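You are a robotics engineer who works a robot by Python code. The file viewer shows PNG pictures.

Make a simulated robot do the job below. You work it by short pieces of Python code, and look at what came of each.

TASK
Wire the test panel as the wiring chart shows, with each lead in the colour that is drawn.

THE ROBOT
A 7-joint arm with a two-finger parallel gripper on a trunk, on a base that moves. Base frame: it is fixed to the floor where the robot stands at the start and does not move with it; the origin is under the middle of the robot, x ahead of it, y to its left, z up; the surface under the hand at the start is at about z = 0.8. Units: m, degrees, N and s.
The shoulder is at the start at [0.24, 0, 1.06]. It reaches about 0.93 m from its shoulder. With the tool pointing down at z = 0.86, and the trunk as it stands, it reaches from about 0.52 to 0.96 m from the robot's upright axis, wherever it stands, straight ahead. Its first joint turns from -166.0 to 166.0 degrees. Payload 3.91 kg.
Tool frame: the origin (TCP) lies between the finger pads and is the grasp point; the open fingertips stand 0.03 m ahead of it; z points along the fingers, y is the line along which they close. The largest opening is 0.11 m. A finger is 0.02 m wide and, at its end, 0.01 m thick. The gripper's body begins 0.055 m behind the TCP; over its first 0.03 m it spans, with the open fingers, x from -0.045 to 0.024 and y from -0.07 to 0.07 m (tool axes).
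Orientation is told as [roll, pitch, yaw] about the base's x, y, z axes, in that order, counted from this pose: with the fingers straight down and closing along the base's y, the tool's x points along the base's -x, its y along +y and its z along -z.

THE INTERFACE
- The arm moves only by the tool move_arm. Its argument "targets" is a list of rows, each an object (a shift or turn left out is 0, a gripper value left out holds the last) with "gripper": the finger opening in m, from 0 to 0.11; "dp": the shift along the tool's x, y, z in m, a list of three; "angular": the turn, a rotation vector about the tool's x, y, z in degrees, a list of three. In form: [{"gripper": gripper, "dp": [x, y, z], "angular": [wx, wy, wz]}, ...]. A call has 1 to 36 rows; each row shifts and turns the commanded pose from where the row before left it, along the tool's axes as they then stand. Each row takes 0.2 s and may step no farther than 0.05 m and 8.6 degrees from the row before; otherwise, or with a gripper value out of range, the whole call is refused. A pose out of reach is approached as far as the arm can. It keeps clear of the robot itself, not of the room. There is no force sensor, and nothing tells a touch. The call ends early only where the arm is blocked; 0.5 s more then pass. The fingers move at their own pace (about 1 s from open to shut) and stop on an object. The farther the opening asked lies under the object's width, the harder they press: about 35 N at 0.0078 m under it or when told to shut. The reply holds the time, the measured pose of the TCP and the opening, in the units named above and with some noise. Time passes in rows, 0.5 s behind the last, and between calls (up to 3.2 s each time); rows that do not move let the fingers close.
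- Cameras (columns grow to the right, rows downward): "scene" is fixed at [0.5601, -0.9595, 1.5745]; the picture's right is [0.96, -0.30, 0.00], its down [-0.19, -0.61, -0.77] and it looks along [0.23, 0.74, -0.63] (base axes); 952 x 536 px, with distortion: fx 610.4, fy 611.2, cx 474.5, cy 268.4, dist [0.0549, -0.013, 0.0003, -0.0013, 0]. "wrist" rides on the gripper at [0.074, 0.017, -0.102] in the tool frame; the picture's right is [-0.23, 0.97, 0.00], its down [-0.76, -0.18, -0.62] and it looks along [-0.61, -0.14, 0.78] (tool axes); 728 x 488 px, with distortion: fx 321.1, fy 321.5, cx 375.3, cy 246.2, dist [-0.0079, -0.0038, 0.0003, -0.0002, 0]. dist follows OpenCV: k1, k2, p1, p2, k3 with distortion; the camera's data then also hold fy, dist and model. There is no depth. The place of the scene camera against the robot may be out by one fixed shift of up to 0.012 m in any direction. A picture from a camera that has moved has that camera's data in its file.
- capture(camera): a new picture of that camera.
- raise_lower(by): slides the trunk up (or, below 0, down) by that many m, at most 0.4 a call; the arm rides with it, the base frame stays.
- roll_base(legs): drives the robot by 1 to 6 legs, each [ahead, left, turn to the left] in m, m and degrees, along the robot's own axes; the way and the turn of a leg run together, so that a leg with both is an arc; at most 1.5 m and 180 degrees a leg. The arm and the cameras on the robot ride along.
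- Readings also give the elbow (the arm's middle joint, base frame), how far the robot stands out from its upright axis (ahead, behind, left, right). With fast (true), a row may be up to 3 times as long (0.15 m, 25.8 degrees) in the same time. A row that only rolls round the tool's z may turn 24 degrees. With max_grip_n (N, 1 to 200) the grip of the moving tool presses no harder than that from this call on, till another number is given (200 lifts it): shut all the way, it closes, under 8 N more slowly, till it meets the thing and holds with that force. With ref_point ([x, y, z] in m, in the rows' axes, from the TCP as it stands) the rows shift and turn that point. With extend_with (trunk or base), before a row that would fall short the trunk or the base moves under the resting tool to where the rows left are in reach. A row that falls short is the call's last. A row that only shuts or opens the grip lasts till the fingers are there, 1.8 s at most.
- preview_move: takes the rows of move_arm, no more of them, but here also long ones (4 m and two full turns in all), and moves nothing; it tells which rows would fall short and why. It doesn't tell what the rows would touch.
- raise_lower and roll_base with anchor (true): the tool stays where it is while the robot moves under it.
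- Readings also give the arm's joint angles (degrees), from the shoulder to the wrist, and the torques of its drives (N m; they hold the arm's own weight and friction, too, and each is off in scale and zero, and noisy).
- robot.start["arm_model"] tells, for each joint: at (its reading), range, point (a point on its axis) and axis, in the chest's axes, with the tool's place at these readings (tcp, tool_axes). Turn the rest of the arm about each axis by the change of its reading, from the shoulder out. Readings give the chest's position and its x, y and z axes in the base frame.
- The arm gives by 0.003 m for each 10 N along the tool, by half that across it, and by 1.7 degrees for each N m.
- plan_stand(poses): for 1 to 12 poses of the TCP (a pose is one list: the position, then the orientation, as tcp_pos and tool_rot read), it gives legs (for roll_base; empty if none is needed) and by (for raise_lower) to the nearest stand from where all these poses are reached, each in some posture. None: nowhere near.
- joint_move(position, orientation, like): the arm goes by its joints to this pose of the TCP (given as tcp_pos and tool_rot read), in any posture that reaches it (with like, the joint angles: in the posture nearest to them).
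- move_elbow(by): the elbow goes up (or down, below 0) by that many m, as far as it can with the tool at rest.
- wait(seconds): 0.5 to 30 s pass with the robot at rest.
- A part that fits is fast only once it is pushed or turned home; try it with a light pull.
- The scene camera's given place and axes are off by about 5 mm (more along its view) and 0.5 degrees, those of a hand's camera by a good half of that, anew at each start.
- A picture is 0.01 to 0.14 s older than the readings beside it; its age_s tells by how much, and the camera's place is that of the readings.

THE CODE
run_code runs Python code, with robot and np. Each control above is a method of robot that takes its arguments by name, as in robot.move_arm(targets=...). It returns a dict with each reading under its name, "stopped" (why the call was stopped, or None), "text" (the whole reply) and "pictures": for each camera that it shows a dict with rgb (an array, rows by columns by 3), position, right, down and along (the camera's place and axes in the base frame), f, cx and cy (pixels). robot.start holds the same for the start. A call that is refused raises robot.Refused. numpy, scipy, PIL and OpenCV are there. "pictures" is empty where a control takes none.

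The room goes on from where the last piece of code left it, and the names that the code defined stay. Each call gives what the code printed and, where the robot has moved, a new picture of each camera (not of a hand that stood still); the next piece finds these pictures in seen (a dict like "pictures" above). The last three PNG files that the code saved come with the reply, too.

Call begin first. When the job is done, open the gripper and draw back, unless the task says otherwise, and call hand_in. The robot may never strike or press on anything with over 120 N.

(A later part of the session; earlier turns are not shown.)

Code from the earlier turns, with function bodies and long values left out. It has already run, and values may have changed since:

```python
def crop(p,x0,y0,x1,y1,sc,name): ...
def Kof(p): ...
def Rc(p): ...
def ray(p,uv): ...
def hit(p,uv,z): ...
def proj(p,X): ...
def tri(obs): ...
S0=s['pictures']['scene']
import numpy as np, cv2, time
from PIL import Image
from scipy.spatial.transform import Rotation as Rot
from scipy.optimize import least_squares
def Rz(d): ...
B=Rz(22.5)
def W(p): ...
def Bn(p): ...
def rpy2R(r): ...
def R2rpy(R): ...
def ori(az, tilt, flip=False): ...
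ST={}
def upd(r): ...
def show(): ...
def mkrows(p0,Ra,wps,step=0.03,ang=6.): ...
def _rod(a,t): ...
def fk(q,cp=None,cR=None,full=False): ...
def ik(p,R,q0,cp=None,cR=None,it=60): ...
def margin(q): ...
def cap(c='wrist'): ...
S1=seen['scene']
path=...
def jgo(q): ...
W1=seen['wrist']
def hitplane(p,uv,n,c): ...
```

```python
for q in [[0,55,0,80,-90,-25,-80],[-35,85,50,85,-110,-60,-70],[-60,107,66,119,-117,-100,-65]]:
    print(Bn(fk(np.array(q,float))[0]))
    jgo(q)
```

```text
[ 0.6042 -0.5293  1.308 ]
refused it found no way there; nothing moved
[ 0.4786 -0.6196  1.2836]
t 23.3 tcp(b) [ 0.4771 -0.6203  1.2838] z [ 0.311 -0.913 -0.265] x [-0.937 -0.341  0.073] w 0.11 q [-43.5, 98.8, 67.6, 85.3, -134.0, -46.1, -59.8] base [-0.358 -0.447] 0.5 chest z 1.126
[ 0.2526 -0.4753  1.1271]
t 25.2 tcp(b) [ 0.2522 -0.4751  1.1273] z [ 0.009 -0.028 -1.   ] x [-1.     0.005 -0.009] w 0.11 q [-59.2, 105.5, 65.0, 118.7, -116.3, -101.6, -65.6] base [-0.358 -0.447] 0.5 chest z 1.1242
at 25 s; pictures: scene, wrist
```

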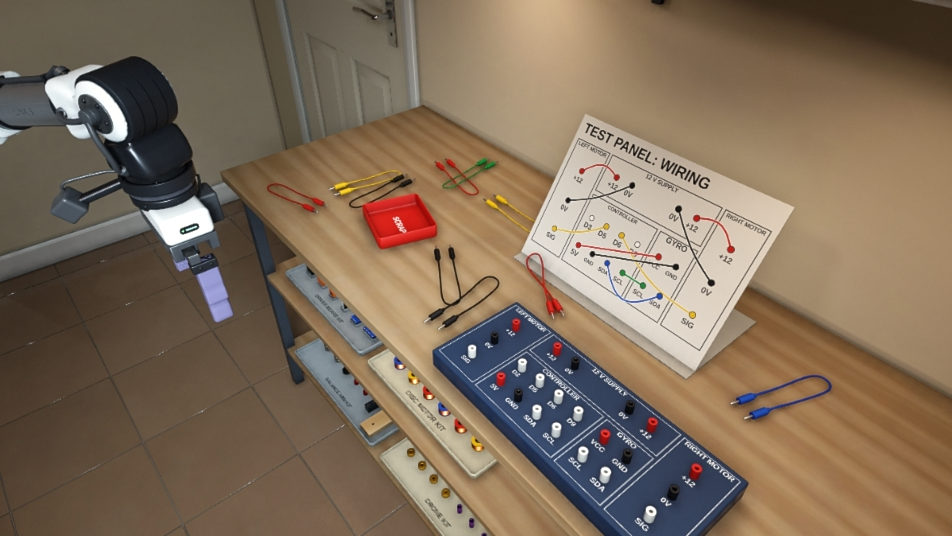

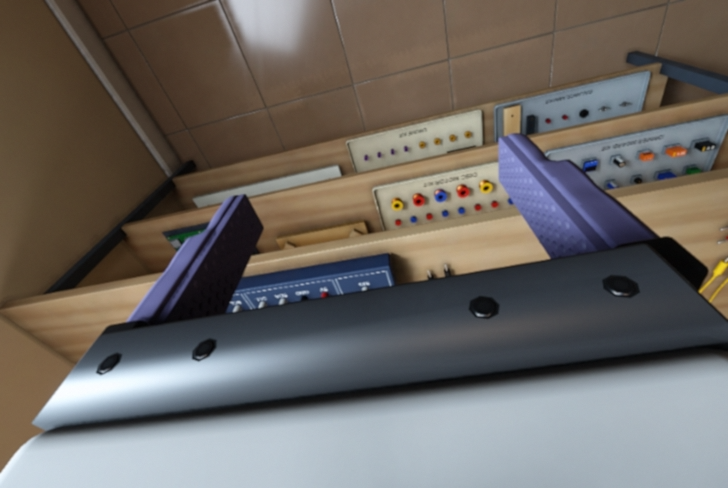

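```python
src2=r'''
def run(rows,**kw):
    r=None
    for i in range(0,len(rows),36):
        r=upd(robot.move_arm(targets=rows[i:i+36],**kw))
        if r.get('stopped'): break
    return r
def go(*wps,step=0.03,ang=6.,grip=None,pre=False,**kw):
    # waypoints: (bench position, R in base or None)
    rows=mkrows(ST['p'],ST['R'],[(W(p),R) for p,R in wps],step,ang)
    if grip is not None: rows[0]['gripper']=grip
    if pre:
        print(robot.preview_move(targets=rows[:36])['text']);return
    return run(rows,**kw)
def rel(d,step=0.01,**kw):
    return run(mkrows(ST['p'],ST['R'],[(ST['p']+W(d),None)],step),**kw)
def grip(w,**kw): return run([{'gripper':w}],**kw)
def base_to(a,b,h=0):
    x,y,hd=ST['r']['robot x, y, heading']
    d=Rz(hd).T@(W([a,b,0])-np.array([x,y,0]))
    legs=[]
    if np.hypot(d[0],d[1])>0.004: legs.append([float(d[0]),float(d[1]),0])
    if abs(h+22.5-hd)>1.5: legs.append([0,0,float(h+22.5-hd)])
    if legs: return upd(robot.roll_base(legs=legs))
VIEWS=[]
def snap(c='wrist',w=0.5):
    upd(robot.wait(seconds=w))
    p=cap(c);p['tp']=ST['p'].copy();p['tR']=ST['R'].copy();p['q']=ST['q'].copy();p['r']={k:v for k,v in ST['r'].items() if k!='pictures'}
    VIEWS.append(p);return p
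def save(im,name): Image.fromarray(im['rgb'] if isinstance(im,dict) else im).save(name)
def tile(ims,nc,name,sc=1):
    ims=[i['rgb'] if isinstance(i,dict) else i for i in ims]
    while len(ims)%nc: ims.append(np.zeros_like(ims[0]))
    a=np.vstack([np.hstack(ims[i:i+nc]) for i in range(0,len(ims),nc)])
    if sc!=1: a=cv2.resize(a,None,fx=sc,fy=sc,interpolation=cv2.INTER_CUBIC)
    save(a,name)
'''
open('lib2.py','w').write(src2);exec(src2)
base_to(-0.06,-0.62);show()
t=time.time()
r=go(([0.60,-0.60,0.96],ori(0,0)));show();print(list(r['pictures']),time.time()-t)
V=[snap()]
go(([0.60,-0.75,0.96],ori(0,0)));show();V.append(snap())
go(([0.60,-0.90,0.96],ori(0,0)));show();V.append(snap())
print(time.time()-t)
tile([v['rgb'][:340] for v in V],1,'a.png',1.5)
```

```text
t 27.6 tcp(b) [ 0.5524 -0.6471  1.1275] z [ 0.007 -0.028 -1.   ] x [-1.     0.007 -0.007] w 0.11 q [-59.2, 105.5, 65.0, 118.7, -116.4, -101.7, -65.6] base [-0.065 -0.618] 0.4 chest z 1.1241
t 29.4 tcp(b) [ 0.6002 -0.6006  0.9609] z [ 0.002 -0.002 -1.   ] x [-1.    -0.002 -0.002] w 0.11 q [-62.2, 92.2, 86.6, 119.7, -93.5, -91.7, -57.5] base [-0.063 -0.618] 0.1 chest z 1.1379
[] 0.6376173496246338
t 31.3 tcp(b) [ 0.6    -0.7514  0.9574] z [-0.003  0.007 -1.   ] x [-1.     0.005  0.003] w 0.11 q [-40.1, 90.2, 89.4, 115.8, -90.5, -90.9, -75.3] base [-0.063 -0.618] 0.1 chest z 1.1575
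t 33.2 tcp(b) [ 0.5995 -0.9012  0.9609] z [ 0.002  0.003 -1.   ] x [-1.    -0.005 -0.002] w 0.11 q [-17.0, 89.4, 88.3, 102.3, -89.7, -91.9, -85.3] base [-0.063 -0.618] 0.1 chest z 1.1575
6.096513271331787
at 34 s; pictures: scene, wrist, a.png
```

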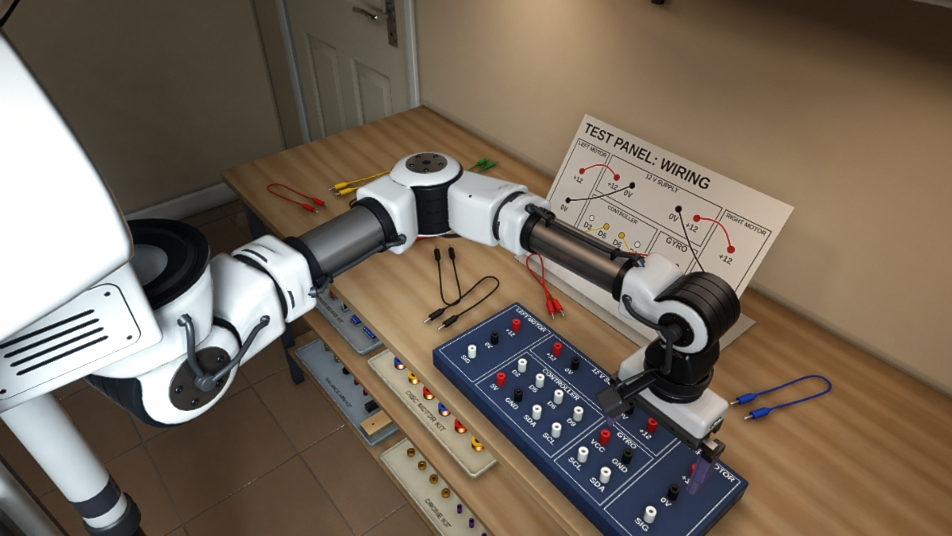

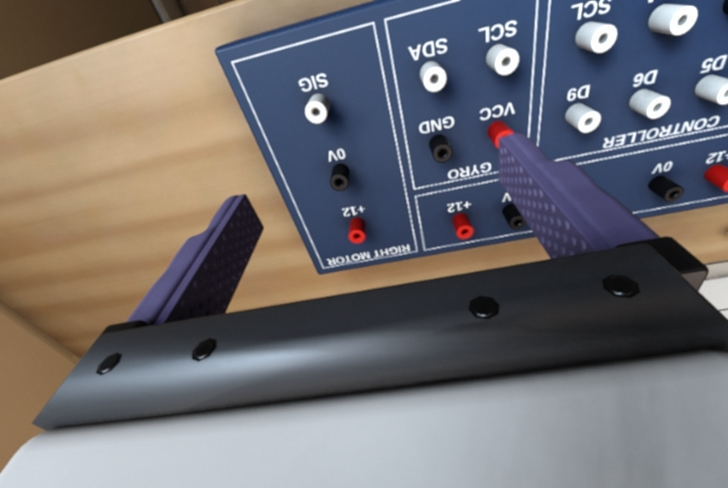

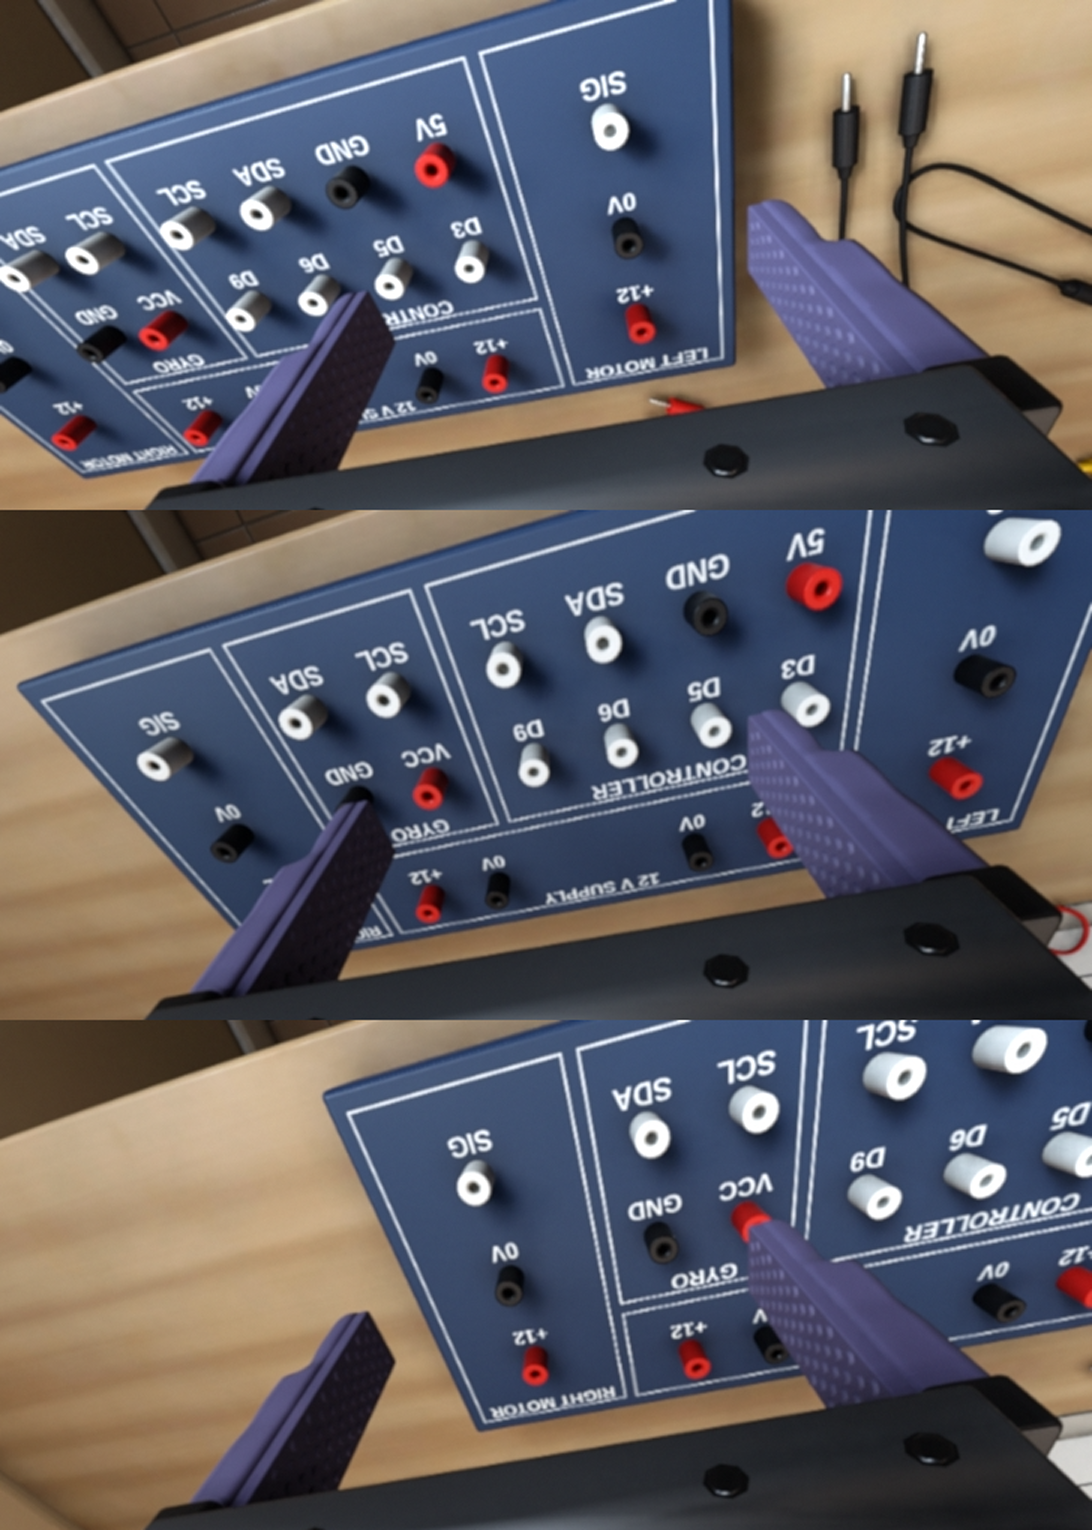

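```python
for pos,az,t in [([0.62,-0.80,0.95],-45,0),([0.63,-0.72,0.95],-90,0),([0.63,-0.76,0.96],-135,0),([0.63,-0.76,0.96],-180,0),([0.63,-0.72,0.95],-120,-20),([0.62,-0.70,0.93],-60,30),([0.62,-0.70,0.93],-20,35),([0.60,-0.68,0.95],20,15),([0.60,-0.64,0.95],45,-10)]:
    r=go((pos,ori(az,t)),ang=8);V.append(snap());show()
    if r['stopped']: break
tile([v['rgb'][:330] for v in V[3:]],2,'a.png',1)
```

```text
t 35.7 tcp(b) [ 0.6197 -0.7975  0.9488] z [ 0.  0. -1.] x [-0.706  0.708  0.   ] w 0.11 q [-32.0, 87.1, 88.4, 108.8, -87.8, -92.4, -31.4] base [-0.063 -0.618] 0.1 chest z 1.1575
t 37.9 tcp(b) [ 0.6316 -0.7204  0.9514] z [-0.003 -0.    -1.   ] x [-0.  1.  0.] w 0.11 q [-42.7, 86.4, 87.7, 111.3, -87.7, -93.6, 21.6] base [-0.063 -0.618] 0.1 chest z 1.1575
t 40.0 tcp(b) [ 0.6299 -0.7609  0.9602] z [ 0.004  0.001 -1.   ] x [0.708 0.706 0.003] w 0.11 q [-36.9, 86.3, 86.3, 109.6, -87.6, -94.8, 62.7] base [-0.063 -0.618] 0.1 chest z 1.1575
t 42.1 tcp(b) [ 0.6308 -0.7594  0.9594] z [-0.003 -0.005 -1.   ] x [ 1.    -0.002 -0.003] w 0.11 q [-37.1, 85.7, 86.3, 109.4, -87.5, -94.8, 108.1] base [-0.063 -0.618] 0.1 chest z 1.1604
t 44.7 tcp(b) [ 0.6284 -0.7212  0.9501] z [ 0.169  0.297 -0.94 ] x [0.47  0.814 0.342] w 0.11 q [-35.5, 94.6, 94.5, 114.8, -79.3, -99.3, 41.4] base [-0.063 -0.618] 0.1 chest z 1.1531
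t 47.6 tcp(b) [ 0.6205 -0.6985  0.931 ] z [ 0.254 -0.431 -0.866] x [-0.432  0.751 -0.5  ] w 0.11 q [-64.0, 69.6, 86.3, 125.3, -75.6, -74.6, 1.4] base [-0.063 -0.618] 0.1 chest z 1.149
t 49.8 tcp(b) [ 0.6204 -0.7009  0.9291] z [ 0.537 -0.197 -0.82 ] x [-0.771  0.281 -0.572] w 0.11 q [-62.2, 64.3, 89.8, 135.3, -45.3, -84.6, -47.0] base [-0.063 -0.618] 0.1 chest z 1.1529
t 51.8 tcp(b) [ 0.5997 -0.6801  0.9509] z [ 0.243  0.09  -0.966] x [-0.908 -0.329 -0.259] w 0.11 q [-50.8, 75.9, 83.6, 127.8, -67.0, -104.7, -91.4] base [-0.063 -0.618] 0.1 chest z 1.1525
t 53.8 tcp(b) [ 0.5993 -0.6398  0.9489] z [-0.122 -0.123 -0.985] x [-0.693 -0.7    0.174] w 0.11 q [-57.2, 80.0, 83.2, 115.1, -93.6, -98.1, -103.5] base [-0.063 -0.618] 0.1 chest z 1.1491
at 54 s; pictures: scene, wrist, a.png
```

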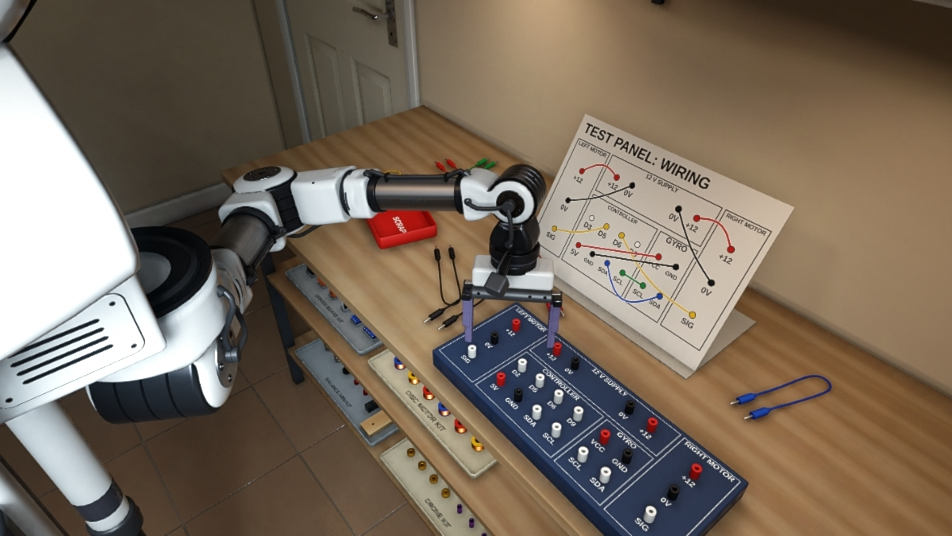

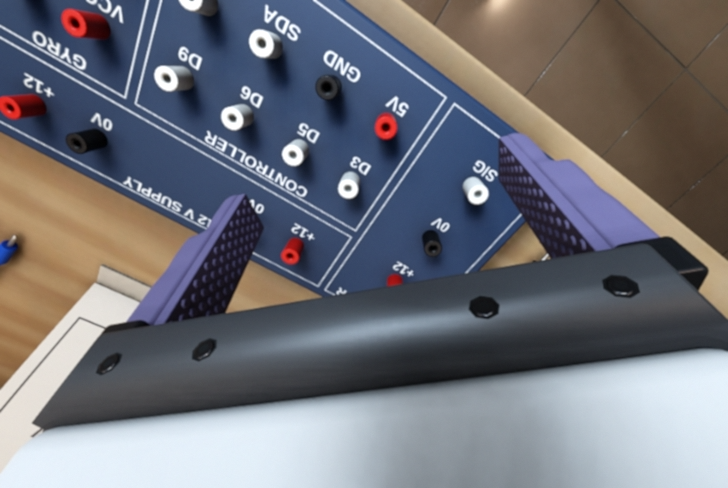

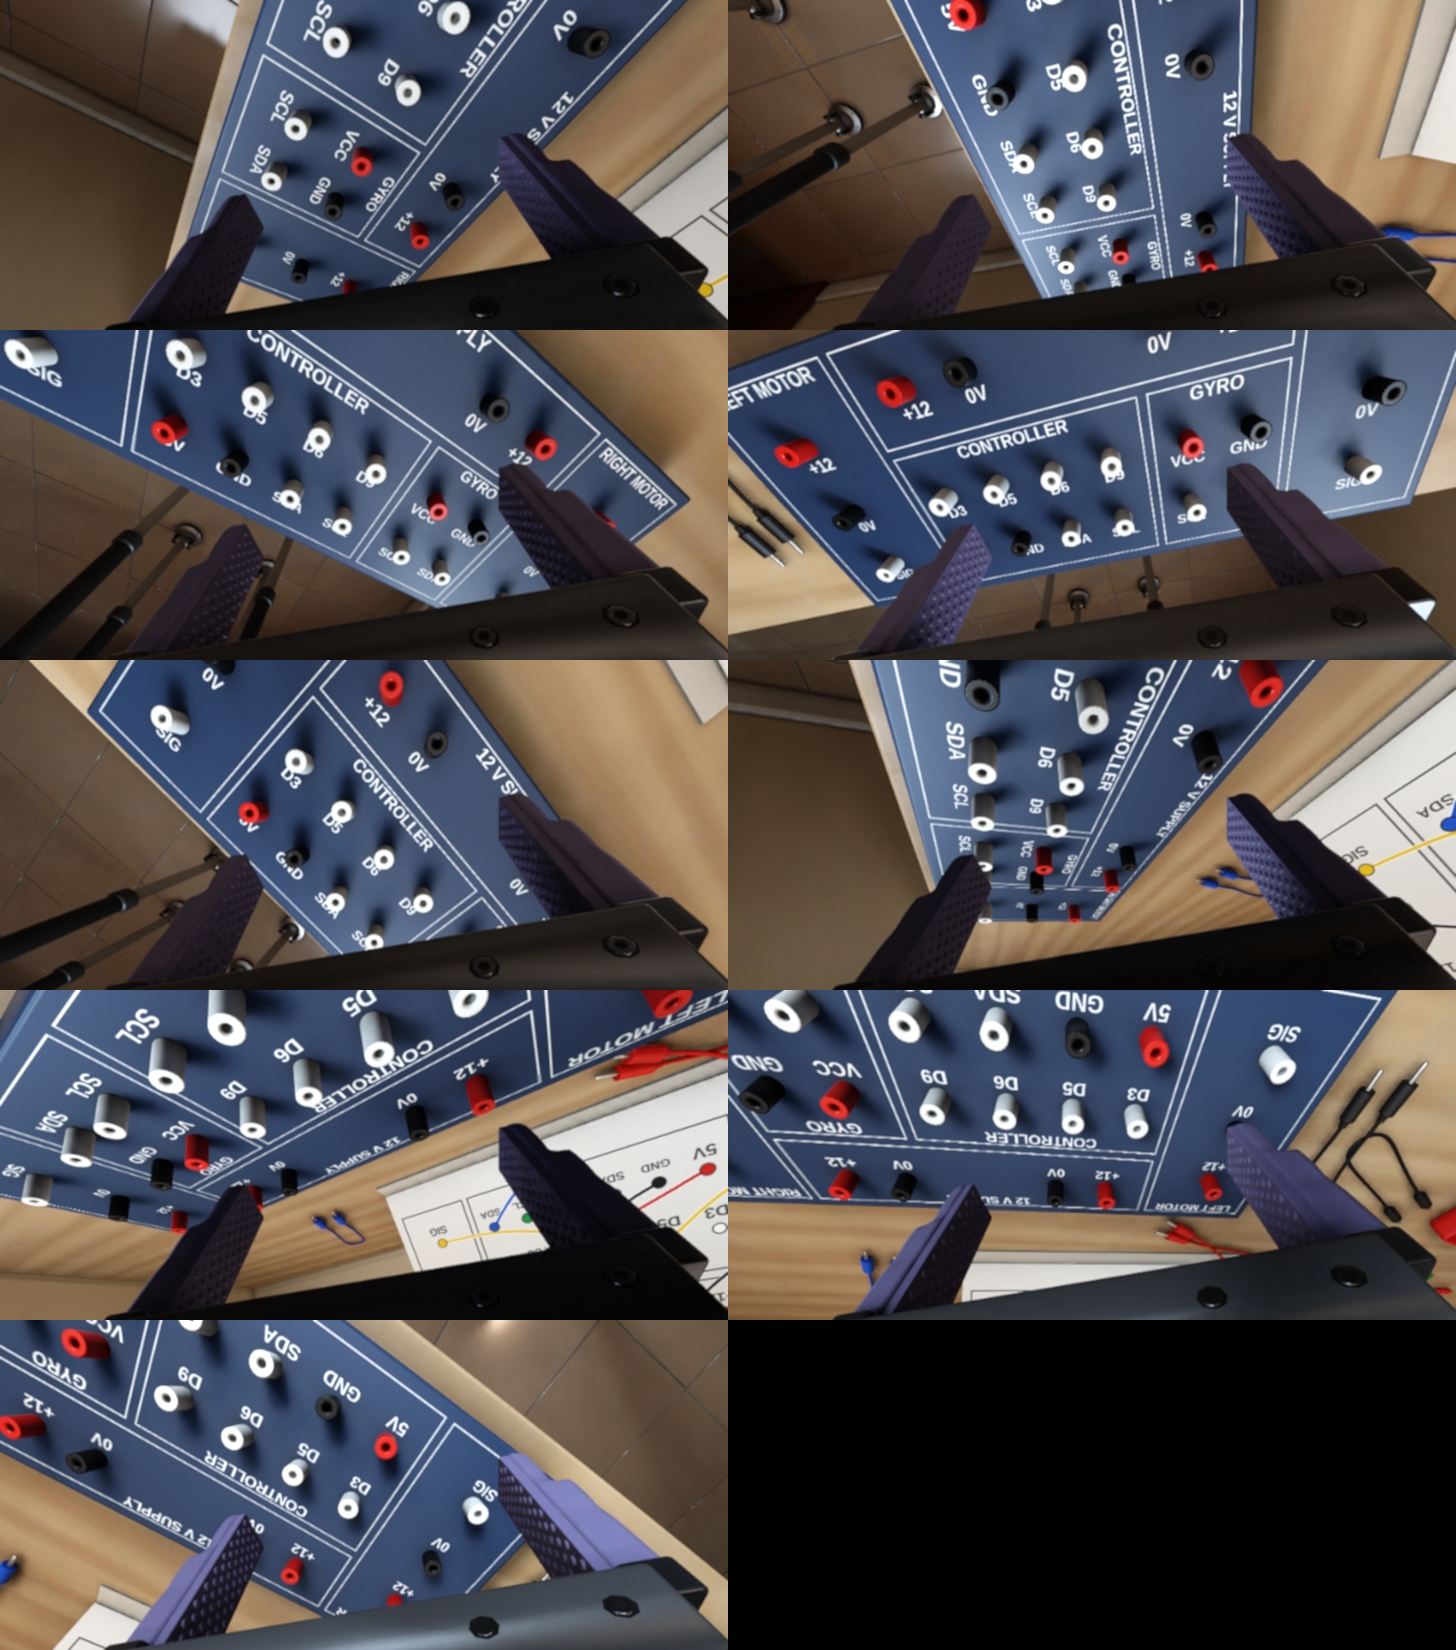

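```python
sc=dict(L12=(386,166),L0=(298,217),LSIG=(208,272),S12L=(550,262),S0L=(622,320),S0R=(842,494),S12R=(932,564),D3=(409,327),D5=(481,388),D6=(555,454),D9=(636,520),V5=(324,382),GND=(394,446),SDA=(468,515),SCL=(546,587),VCC=(742,612),gGND=(832,689),gSCL=(653,684),gSDA=(743,766),R12=(1108,750),R0=(1018,835),RSIG=(924,925))
SUV={k:np.array([420+(v[0]+.5)/4-.5,280+(v[1]+.5)/4-.5]) for k,v in sc.items()}
X1=tri([(V[0],(180/1.5,236/1.5)),(V[1],(504/1.5,(669-510)/1.5)),(V[2],(904/1.5,(1076-1020)/1.5))]);print(X1,hit(S0,SUV['SCL'],X1[0][2]))
X2=tri([(V[0],(609/1.5,130/1.5)),(V[1],(1038/1.5,(542-510)/1.5)),(V[11],(478,193))]);print(X2,hit(S0,SUV['LSIG'],X2[0][2]))
zs=(X1[0][2]+X2[0][2])/2
off=(X1[0]-hit(S0,SUV['SCL'],zs)+X2[0]-hit(S0,SUV['LSIG'],zs))/2;off[2]=0
SK={k:hit(S0,v,zs)+off for k,v in SUV.items()}
def rect(p,C,half,res,ex=None,ey=None):
    # top view in bench axes: up = depth, right = -b
    n=int(round(half/res));g=np.arange(-n,n+1)*res
    ex=-B[:,1] if ex is None else ex;ey=-B[:,0] if ey is None else ey
    X=C+g[None,:,None]*ex+g[:,None,None]*ey
    uv=fproj(p,X.reshape(-1,3)).reshape(2*n+1,2*n+1,2).astype(np.float32)
    return cv2.remap(p['rgb'],uv[...,0],uv[...,1],cv2.INTER_CUBIC)
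def fproj(p,X):
    Y=(X-p['position'])@Rc(p);z=np.maximum(Y[...,2],1e-3);x=np.clip(Y[...,0]/z,-2,2);y=np.clip(Y[...,1]/z,-2,2);k1,k2,p1,p2,k3=p['dist'];r2=x*x+y*y;f=1+k1*r2+k2*r2*r2
    return np.stack([p['f']*(x*f+2*p1*x*y+p2*(r2+2*x*x))+p['cx'],p['fy']*(y*f+p1*(r2+2*y*y)+2*p2*x*y)+p['cy']],-1)
tile([rect(v,SK[k],0.012,0.0002) for k in ['D5','D6','SDA','V5','GND','S0R','VCC','gSCL'] for v in V],12,'a.png')
```

```text
(array([ 0.8227, -0.4906,  0.8604]), [array([ 0.6, -2.4]), array([-2.4,  1. ]), array([1.7, 2.1])]) [ 0.8235 -0.4945  0.8604]
(array([ 0.7523, -0.3127,  0.8604]), [array([-0.8,  2.2]), array([-5.1,  4.3]), array([ 5.4, -1.3])]) [ 0.7542 -0.317   0.8604]
at 54 s; pictures: a.png
```

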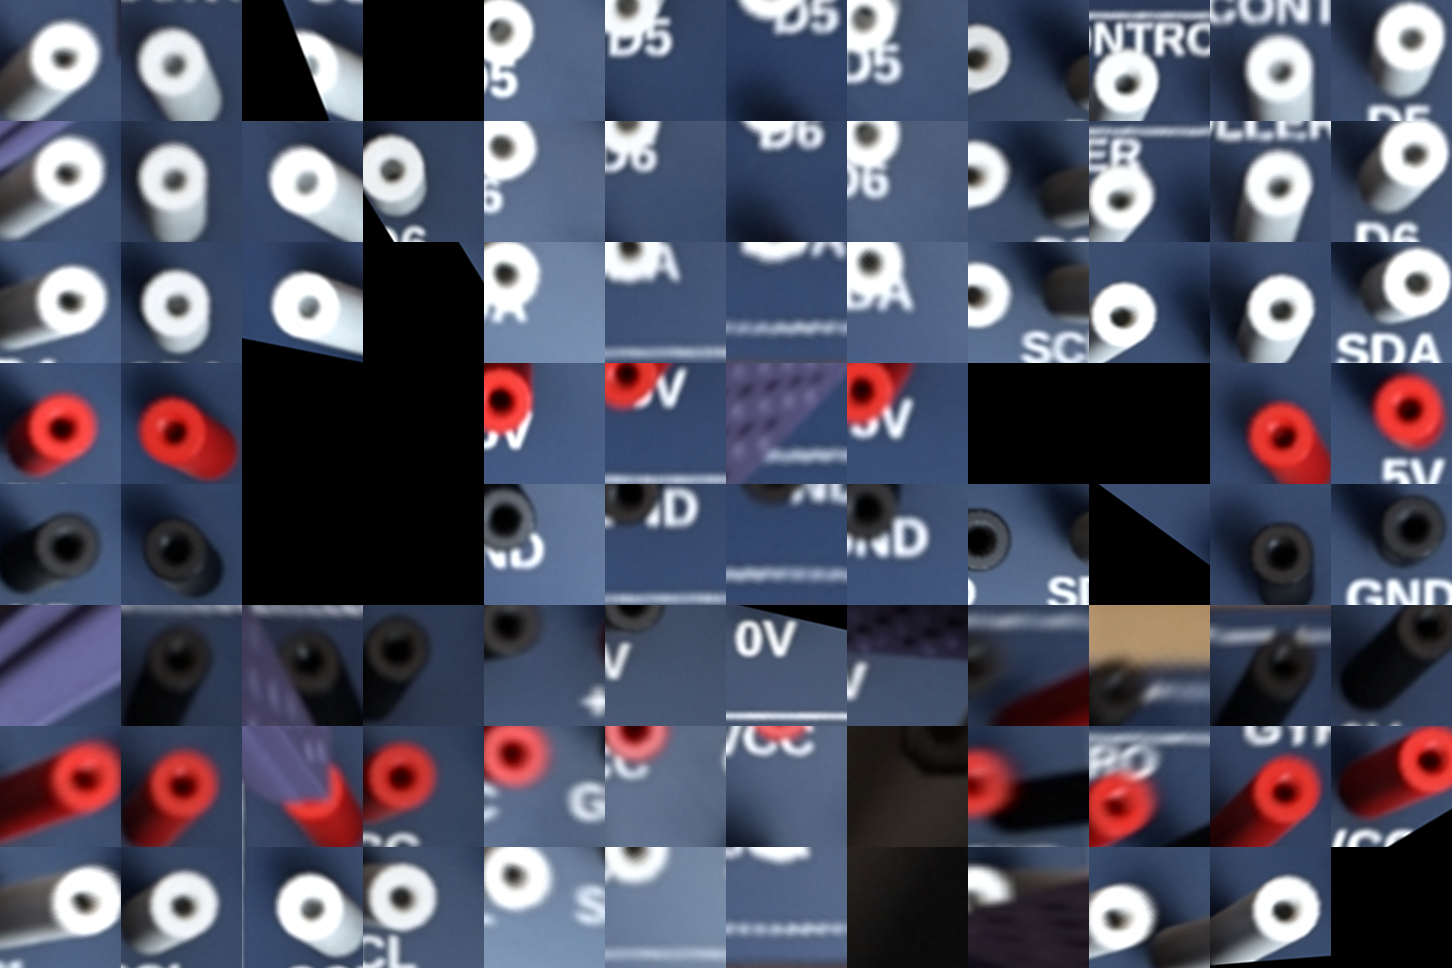

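```python
man={3:dict(SCL=(336,42),D9=(407,91),gSCL=(295,129),gSDA=(271,181),VCC=(361,165)),
4:dict(D5=(346,77),D6=(364,148),D9=(378,203),SDA=(296,163),SCL=(317,215),V5=(235,13)),
5:dict(D3=(180,23),D5=(255,67),D6=(319,109),D9=(376,142),SCL=(342,196),V5=(165,101),LSIG=(18,24)),
6:dict(D3=(212,176),D5=(266,163),D6=(323,149),D9=(384,135),RSIG=(644,144),S12L=(164,62),gSCL=(467,181)),
7:dict(D3=(296,102),D5=(342,151),D6=(384,199),D9=(423,243),LSIG=(163,58),S12L=(391,26)),
8:dict(D5=(365,58),D6=(343,124),SDA=(255,113),SCL=(254,163),D9=(329,171)),
9:dict(SDA=(226,38),SCL=(166,90),D5=(379,65),D6=(309,107),D9=(252,139),gSCL=(111,141)),
10:dict(SCL=(176,35),SDA=(266,39),D9=(204,124),D6=(276,129),D5=(345,134),D3=(408,139),LSIG=(550,83)),
11:dict(SDA=(261,44),D9=(168,78),D6=(232,118),D5=(292,154),D3=(348,188),LSIG=(478,193),V5=(385,127))}
for i,d in {0:dict(LSIG=(609,130),V5=(431,170),SDA=(257,214),SCL=(176,236),D3=(469,268),D5=(390,286),D9=(240,319)),1:dict(LSIG=(1038,542),SDA=(602,643),SCL=(504,669),D9=(534,771),D3=(810,708),RSIG=(153,765),gSCL=(384,700)),2:dict(RSIG=(474,1187),gSDA=(651,1137),gSCL=(758,1112),SCL=(904,1076),D9=(881,1201),D6=(986,1181))}.items():
    man[i]={k:(v[0]/1.5,(v[1]-510*i)/1.5) for k,v in d.items()}
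M0t=np.mean([v['tR'].T@(v['position']-v['tp']) for v in V],0);M0R=Rot.from_matrix([v['tR'].T@Rc(v) for v in V]).mean().as_matrix()
for v in V: print((v['tR'].T@(v['position']-v['tp'])-M0t)*1000, np.degrees(Rot.from_matrix(v['tR'].T@Rc(v)@M0R.T).as_rotvec()).round(2))
print(M0t,M0R)
def setpose(p,t,R):
    o=dict(p);o['position']=t;o['right'],o['down'],o['along']=R.T;return o
def toolpose(v,mode):
    if mode=='tcp': return v['tp'],v['tR']
    if mode=='fk': return fk(v['q'],np.array(v['r']['chest position']),np.array(v['r']['chest axes']).T)
    R=Rot.from_matrix(Rc(v)@M0R.T).as_matrix();return v['position']-R@M0t,R
def BA(obs,mode,views):
    names=sorted({k for d in obs.values() for k in d})
    TP={i:toolpose(views[i],mode) for i in obs}
    def cams(x): 
        return {i:setpose(views[i],TP[i][0]+TP[i][1]@(M0t+x[:3]),TP[i][1]@Rot.from_rotvec(x[3:6]).as_matrix()@M0R) for i in obs}
    def f(x):
        C=cams(x);P={k:np.r_[x[7+2*j:9+2*j],x[6]] for j,k in enumerate(names)}
        return np.concatenate([(fproj(C[i],np.array([P[k] for k in d]))-np.array(list(d.values()))).ravel() for i,d in obs.items()])
    x0=np.r_[np.zeros(6),0.855,np.concatenate([SK[k][:2] for k in names])]
    s=least_squares(f,x0,x_scale=0.001,loss='soft_l1')
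    x=s.x;print(mode,'rms',np.sqrt(np.mean(s.fun**2)).round(2),'dt mm',x[:3]*1000,'drot',np.degrees(x[3:6]),'z',x[6])
    return x,{k:np.r_[x[7+2*j:9+2*j],x[6]] for j,k in enumerate(names)},cams(x)
for m in ['tcp','fk','cam']: x,Pn,C=BA(man,m,V)
for k in Pn: print(k,Bn(Pn[k]),Bn(Pn[k]-SK[k]))
```

```text
[-0.2111 -0.1183 -1.1667] [-0.03  0.01  0.06]
[ 0.3729  0.6379 -0.0224] [-0.26  0.07 -0.06]
[0.2085 1.0212 0.6217] [-0.02 -0.    0.13]
[-0.6492 -0.1697 -0.5814] [ 0.05 -0.06  0.03]
[-0.5381 -0.3198 -0.5406] [ 0.11  0.08 -0.1 ]
[-0.028  -0.6478  1.302 ] [ 0.06 -0.08  0.02]
[-0.0674  0.8762  0.7552] [ 0.08 -0.06  0.04]
[1.5977 0.2352 0.6734] [ 0.11  0.05 -0.08]
[-0.8857  0.0075 -0.1466] [0.09 0.02 0.07]
[-0.2204 -0.1867 -0.0027] [-0.05 -0.   -0.1 ]
[ 0.6347 -0.1671  0.7858] [-0.11 -0.05 -0.07]
[-0.2139 -1.1686 -1.6779] [-0.04  0.01  0.06]
[ 0.0732  0.0171 -0.1019] [[-0.2269 -0.7617 -0.6069]
 [ 0.9739 -0.1773 -0.1416]
 [ 0.0002 -0.6232  0.782 ]]
tcp rms 1.34 dt mm [-6.5568  0.0054  3.8321] drot [-0.3731 -0.2726  0.0117] z 0.8560988517453376
fk rms 1.15 dt mm [-7.694  -0.3891  3.5405] drot [-0.4321  0.0617  0.0234] z 0.8568179401785534
cam rms 1.27 dt mm [-7.9866  0.8407  2.2952] drot [-0.2146  0.0604  0.2448] z 0.8577502034450281
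D3 [ 0.625  -0.6473  0.8578] [ 0.0075  0.0021 -0.0027]
D5 [ 0.6252 -0.6873  0.8578] [ 0.0077  0.0018 -0.0027]
D6 [ 0.6249 -0.7274  0.8578] [ 0.0084  0.0015 -0.0027]
D9 [ 0.6245 -0.7672  0.8578] [ 0.0071  0.0009 -0.0027]
LSIG [ 0.5823 -0.5739  0.8578] [ 0.0065  0.0033 -0.0027]
RSIG [ 0.581  -0.9295  0.8578] [ 0.0082 -0.0011 -0.0027]
S12L [ 0.6932 -0.6583  0.8578] [ 0.0088  0.0019 -0.0027]
SCL [ 0.5794 -0.7673  0.8578] [ 0.0074  0.0004 -0.0027]
SDA [ 0.5796 -0.7272  0.8578] [ 0.0071  0.001  -0.0027]
V5 [ 0.5805 -0.6473  0.8578] [ 0.0068  0.0017 -0.0027]
VCC [ 0.6245 -0.8175  0.8578] [ 0.0077  0.0004 -0.0027]
gSCL [ 0.5798 -0.818   0.8578] [ 0.008  -0.0002 -0.0027]
gSDA [ 0.5794 -0.8579  0.8578] [ 0.0078 -0.0007 -0.0027]
at 54 s; pictures: none, as the robot has not moved
```

```python
from scipy import ndimage as ndi
x,Pn,C=BA(man,'fk',V)
offm=np.mean([Pn[k]-SK[k] for k in Pn],0)
for k in SK: SK[k]=Pn[k] if k in Pn else SK[k]+offm
# mask of the robot's own parts in the wrist picture (open fingers)
def selfmask(open_=True):
    m=np.zeros((488,728),np.uint8)
    cv2.fillPoly(m,[np.array([(0,440),(100,320),(560,252),(670,232),(728,262),(728,488),(0,488)])],1)
    if open_:
        cv2.fillPoly(m,[np.array([(125,325),(185,238),(232,192),(250,192),(267,228),(225,315)]),np.array([(496,135),(520,130),(575,158),(662,240),(548,262),(496,180)])],1)
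    return m
SM=selfmask()
def sample(img,uv): return ndi.map_coordinates(img,[uv[...,1],uv[...,0]],order=3,prefilter=False,mode='nearest')
def chan(p):
    if '_ch' not in p: p['_ch']=[ndi.spline_filter(p['rgb'][...,c].astype(float)) for c in range(3)]
    return p['_ch']
ANG=np.linspace(0,2*np.pi,36,endpoint=False);CIR=np.c_[np.cos(ANG),np.sin(ANG),0*ANG]
def sockfit(p,X,rng=0.003,rh=0.0024,ro=0.0065):
    ch=chan(p);R=ch[0];best=None
    def score(c):
        def ring(r,img): return sample(img,fproj(p,c[:,None,:]+r*CIR))
        g=(ring(rh+0.0007,R)-ring(rh-0.0007,R))
        o=np.sqrt(sum((ring(ro-0.0006,k)-ring(ro+0.0006,k))**2 for k in ch)/3)
        return np.sqrt(np.maximum(g,0)).mean(1)-np.sqrt(np.maximum(-g,0)).mean(1),np.sqrt(o).mean(1)
    c=X.copy()
    for r_,n in ((rng,15),(rng/6,9),(rng/25,7)):
        g=np.linspace(-r_,r_,n);G=c+np.array([[a,b,0] for a in g for b in g]);s1,s2=score(G);j=np.argmax(s1+s2);c=G[j]
    return c,s1[j],s2[j]
def detect(p,mask=None,keys=None,rng=0.003,minel=25):
    out={}
    for k in (keys or SK):
        X=SK[k];uv=fproj(p,X+0.009*CIR);d=p['position']-X
        if (X-p['position'])@p['along']<0.04 or uv.min()<2 or uv[:,0].max()>p['rgb'].shape[1]-3 or uv[:,1].max()>p['rgb'].shape[0]-3: continue
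        if np.degrees(np.arcsin(d[2]/np.linalg.norm(d)))<minel: continue
        if mask is not None and mask[uv[:,1].astype(int),uv[:,0].astype(int)].any(): continue
        c,s1,s2=sockfit(p,X,rng)
        if s1>2: out[k]=fproj(p,c)
    return out
obs={i:detect(C[i],SM) for i in C}
print({i:len(d) for i,d in obs.items()})
for m in ['tcp','cam','fk']: x,Pn,C=BA(obs,m,V)
for k in Pn: SK[k]=Pn[k]
# per-view free poses with priors
def BA2(obs,views,sp=0.001,sr=0.15):
    names=sorted({k for d in obs.values() for k in d});ids=list(obs);n=len(names)
    TP={i:[toolpose(views[i],m) for m in ('tcp','cam','fk')] for i in obs}
    def un(x):
        P={k:np.r_[x[7+2*j:9+2*j],x[6]] for j,k in enumerate(names)};T={};C={}
        for j,i in enumerate(ids):
            y=x[7+2*n+6*j:13+2*n+6*j];t=TP[i][0][0]+y[:3];R=Rot.from_rotvec(y[3:]).as_matrix()@TP[i][0][1];T[i]=(t,R)
            C[i]=setpose(views[i],t+R@(M0t+x[:3]),R@Rot.from_rotvec(x[3:6]).as_matrix()@M0R)
        return P,T,C
    def f(x):
        P,T,C=un(x);r=[(fproj(C[i],np.array([P[k] for k in d]))-np.array(list(d.values()))).ravel()/0.2 for i,d in obs.items()]
        for i in ids:
            for t,R in TP[i]: r+= [(T[i][0]-t)/sp,np.degrees(Rot.from_matrix(T[i][1]@R.T).as_rotvec())/sr]
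        return np.concatenate(r)
    x0=np.r_[-0.007,0,0.003,np.zeros(3),0.857,np.concatenate([SK[k][:2] for k in names]),np.zeros(6*len(ids))]
    s=least_squares(f,x0,x_scale=0.001,loss='soft_l1');x=s.x;P,T,C=un(x)
    m=sum(2*len(d) for d in obs.values());print('px rms',0.2*np.sqrt(np.mean(s.fun[:m]**2)),'med',0.2*np.median(np.abs(s.fun[:m])),x[:3]*1000,np.degrees(x[3:6]),x[6])
    return x,P,T,C,TP
x,Pn,T,C,TP=BA2(obs,V)
for i in T: print(i,*[(Bn(t-T[i][0])*1000).round(1) for t,R in TP[i]],*[np.degrees(Rot.from_matrix(R@T[i][1].T).as_rotvec()).round(2) for t,R in TP[i]])
for k in Pn: SK[k]=Pn[k];print(k,Bn(Pn[k]))
tile([rect(C[i],SK[k],0.012,0.0002) for k in ['D5','D6','SDA','V5','GND','S0R','VCC','gSCL'] for i in range(12)],12,'a.png')
```

```text
fk rms 1.15 dt mm [-7.694  -0.3891  3.5405] drot [-0.4321  0.0617  0.0234] z 0.8568179401785534
{3: 10, 4: 10, 5: 14, 6: 17, 7: 10, 8: 11, 9: 12, 10: 17, 11: 12, 0: 16, 1: 17, 2: 11}
tcp rms 0.91 dt mm [-6.6709  0.1016  4.1343] drot [-0.3781 -0.1886 -0.0069] z 0.8562858996070211
cam rms 0.89 dt mm [-7.484   0.3082  2.8393] drot [-0.3335 -0.0526  0.1325] z 0.8579968448571239
fk rms 0.72 dt mm [-6.9326 -0.5537  4.1976] drot [-0.4809 -0.0796 -0.0484] z 0.8567510981179776
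px rms 0.150922122018007 med 0.06065345070240369 [-6.7221  0.4603  3.8037] [-0.2989 -0.1893  0.1186] 0.8568525111981171
3 [ 0.3  1.  -0.9] [ 0.6  0.3 -0.2] [ 0.7 -0.1 -0.5] [0.07 0.03 0.04] [-0.   -0.    0.01] [ 0.    0.04 -0.08]
4 [0.7 0.  0.4] [ 0.3 -0.4  0.8] [0.5 0.  0.3] [-0.01 -0.07 -0.04] [0.02 0.06 0.06] [ 0.01  0.02 -0.01]
5 [ 0.3 -0.5  0.4] [-0.4 -0.  -0.8] [ 0.5 -0.1 -0. ] [-0.05 -0.09 -0.02] [-0.09 -0.   -0.04] [-0.05  0.03  0.  ]
6 [ 0.6  0.6 -0. ] [ 0.4 -0.1 -0.7] [-0.9  0.8  0.3] [-0.11 -0.09 -0.01] [-0.05  0.   -0.05] [-0.06  0.04  0.01]
7 [-1.1 -0.2 -0.1] [-0.   1.3 -0.2] [-0.8 -0.4  0.1] [-0.09 -0.07 -0.06] [-0.03 -0.01  0.05] [-0.02  0.07  0.02]
8 [-0.7  0.6  0.4] [-0.6 -0.1  0.9] [ 0.7 -0.  -1.2] [-0.    0.04 -0.01] [-0.02  0.08 -0.11] [-0.04  0.16 -0.04]
9 [ 0.1 -0.5 -0. ] [ 0.3 -0.5  0.1] [ 0.  -0.3  0.6] [-0.06  0.02 -0.13] [-0.07  0.02 -0.02] [ 0.05  0.06 -0.04]
10 [-0.3  0.1  0.4] [-0.6  0.1 -0.4] [-0.3  0.1  0.2] [-0.08  0.02 -0.04] [0.02 0.04 0.05] [0.09 0.05 0.05]
11 [-1.   0.3 -1. ] [ 0.1 -0.2  0.6] [-0.3 -0.5 -0.4] [0.03 0.   0.03] [ 0.03  0.03 -0.04] [ 0.  0. -0.]
0 [-0.4 -0.3 -0.2] [-0.2 -0.4  1. ] [-0.2  0.5  1.4] [-0.09 -0.08  0.06] [-0.07 -0.05  0.  ] [-0.1  -0.03 -0.06]
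1 [ 0.5 -0.4 -0.2] [ 0.   0.7 -0.4] [ 0.3  0.3 -0. ] [-0.09 -0.03  0.04] [0.12 0.13 0.1 ] [0.04 0.01 0.03]
2 [ 0.2 -1.   0.2] [-0.1 -0.1 -0.4] [ 0.2  0.  -0.2] [-0.   -0.    0.12] [ 0.02  0.   -0.01] [ 0.03 -0.03 -0.07]
D3 [ 0.6249 -0.6471  0.8569]
D5 [ 0.6247 -0.6871  0.8569]
D6 [ 0.6246 -0.7271  0.8569]
D9 [ 0.6244 -0.7671  0.8569]
GND [ 0.5799 -0.6871  0.8569]
L0 [ 0.63   -0.5742  0.8569]
L12 [ 0.6781 -0.5744  0.8569]
LSIG [ 0.582  -0.5739  0.8569]
R0 [ 0.6288 -0.9303  0.8569]
R12 [ 0.6767 -0.9303  0.8569]
RSIG [ 0.5808 -0.9298  0.8569]
S0L [ 0.6927 -0.6975  0.8569]
S0R [ 0.6923 -0.8075  0.8569]
S12L [ 0.6928 -0.6574  0.8569]
S12R [ 0.6921 -0.8475  0.8569]
SCL [ 0.5794 -0.7669  0.8569]
SDA [ 0.5795 -0.7269  0.8569]
V5 [ 0.5798 -0.647   0.8569]
VCC [ 0.6242 -0.8181  0.8569]
gGND [ 0.6242 -0.8583  0.8569]
gSCL [ 0.5793 -0.8179  0.8569]
gSDA [ 0.5791 -0.8579  0.8569]
at 54 s; pictures: a.png
```

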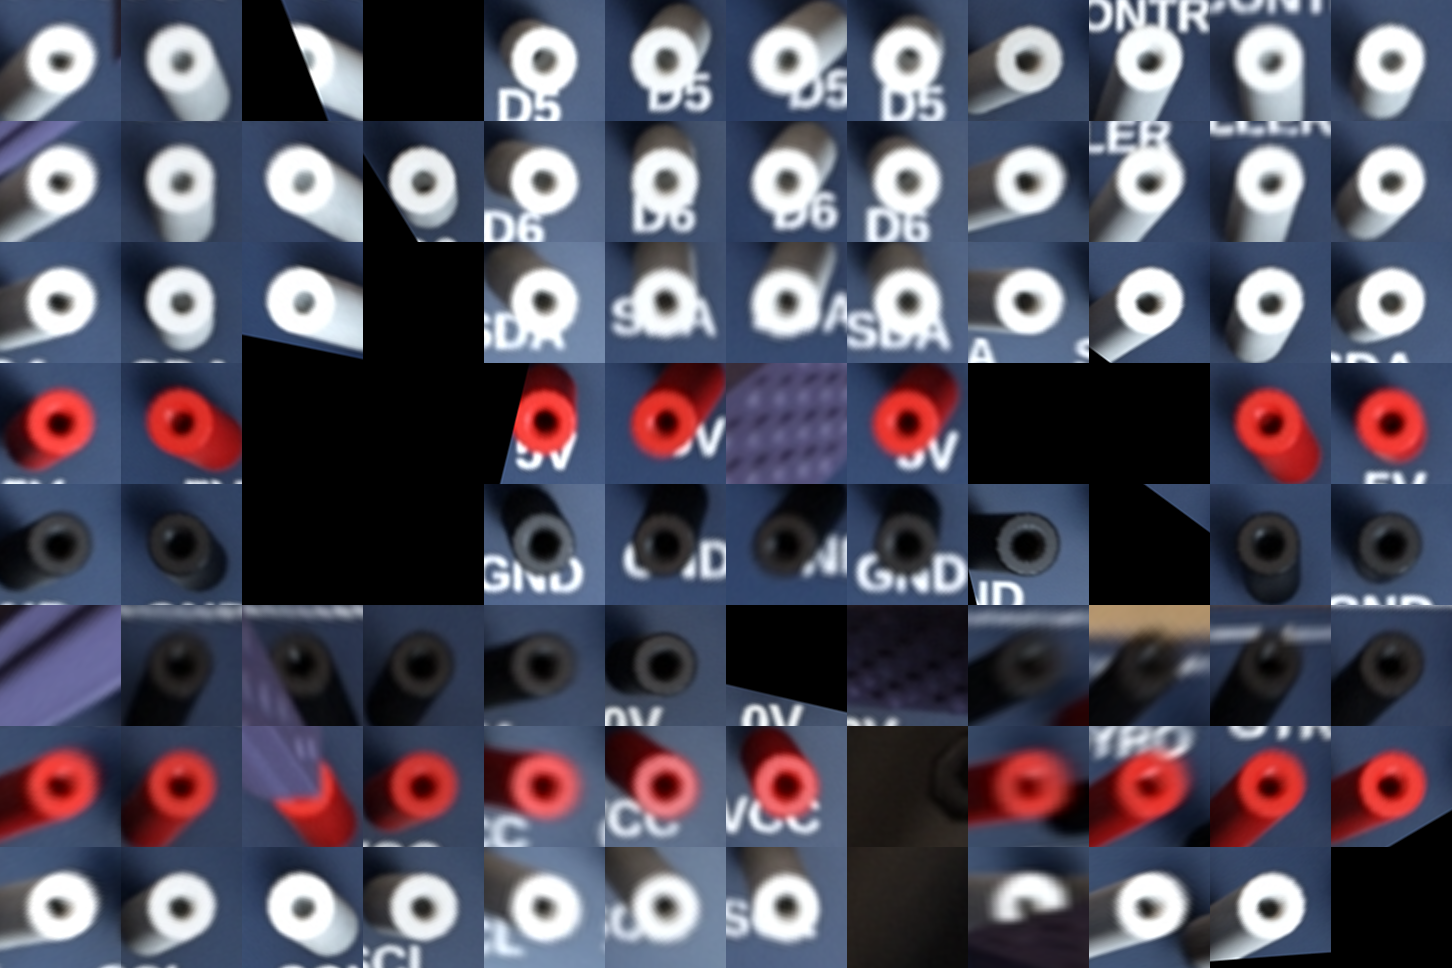

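```python
MT=M0t+x[:3];MR=Rot.from_rotvec(x[3:6]).as_matrix()@M0R
print(MT,MR)
def tool_avg(v):
    T=[toolpose(v,m) for m in ('tcp','cam','fk')]
    return np.mean([t for t,R in T],0),Rot.from_matrix([R for t,R in T]).mean().as_matrix()
def fix(v):
    t,R=tool_avg(v);o=setpose(v,t+R@MT,R@MR);o['T']=t;o['TR']=R;return o
def look(w=0.5): return fix(snap('wrist',w))
# scene camera
Sav=dict(S0);Sav['rgb']=((S0['rgb'].astype(float)+S1['rgb'])/2).round().astype(np.uint8)
def pnp(p,ob,sp=0.006,sr=0.6,spx=0.15):
    X=np.array([SK[k] for k in ob]);uv=np.array(list(ob.values()))
    def cam(y): return setpose(p,p['position']+y[:3],Rot.from_rotvec(y[3:]).as_matrix()@Rc(p))
    s=least_squares(lambda y:np.r_[(fproj(cam(y),X)-uv).ravel()/spx,y[:3]/sp,np.degrees(y[3:])/sr],np.zeros(6),x_scale=0.001,loss='soft_l1')
    return cam(s.x),s.x,np.sqrt(np.mean((s.fun[:-6]*spx)**2))
Sc,y,e=pnp(Sav,SUV);print(y,e)
ob=detect(Sc,rng=0.0015);Sc,y,e=pnp(Sav,ob);print(len(ob),y,e)
def scene(n=1):
    ims=[cap('scene')['rgb'].astype(float) for i in range(n)]
    o={k:v for k,v in Sc.items() if k!='_ch'};o['rgb']=np.mean(ims,0).round().astype(np.uint8);return o
print('wrist px',fproj(setpose(V[0],MT,MR),np.array([[0.01,0.055,0.03],[-0.01,0.055,0.03],[0.01,-0.055,0.03],[-0.01,-0.055,0.03]])))
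go(([0.60,-0.47,0.97],ori(0,0)),([0.61,-0.45,0.90],ori(0,-15)));show();L=[look()]
go(([0.62,-0.43,0.90],ori(-60,-10)));show();L.append(look())
go(([0.64,-0.42,0.90],ori(-150,-10)));show();L.append(look())
tile([v['rgb'][:330] for v in L],1,'a.png',1.5)
```

```text
[ 0.0665  0.0175 -0.0981] [[-0.229  -0.7592 -0.6092]
 [ 0.9734 -0.1822 -0.1388]
 [-0.0056 -0.6248  0.7808]]
[ 0.0049  0.0006  0.0085 -0.0015  0.0029  0.0036] 0.21180508378489404
22 [ 0.002  -0.001   0.0052  0.0012 -0.002   0.0044] 0.124031827664593
wrist px [[495.9089 137.1283]
 [495.9866 180.8941]
 [245.747  193.054 ]
 [265.118  228.2742]]
t 56.4 tcp(b) [ 0.612  -0.4483  0.8998] z [-0.259 -0.001 -0.966] x [-0.966  0.003  0.259] w 0.11 q [-69.2, 85.5, 93.8, 99.8, -92.7, -100.0, -31.0] base [-0.063 -0.618] 0.1 chest z 1.1496
t 59.2 tcp(b) [ 0.6197 -0.4299  0.9017] z [-0.09   0.148 -0.985] x [-0.494  0.852  0.174] w 0.11 q [-72.0, 87.6, 96.1, 106.4, -81.8, -93.9, 25.3] base [-0.063 -0.618] 0.1 chest z 1.1574
t 63.9 tcp(b) [ 0.6387 -0.4205  0.8998] z [ 0.15   0.092 -0.984] x [0.854 0.489 0.175] w 0.11 q [-77.3, 89.2, 99.2, 110.2, -76.7, -77.4, 115.3] base [-0.063 -0.618] 0.1 chest z 1.1661
at 64 s; pictures: scene, wrist, a.png
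```

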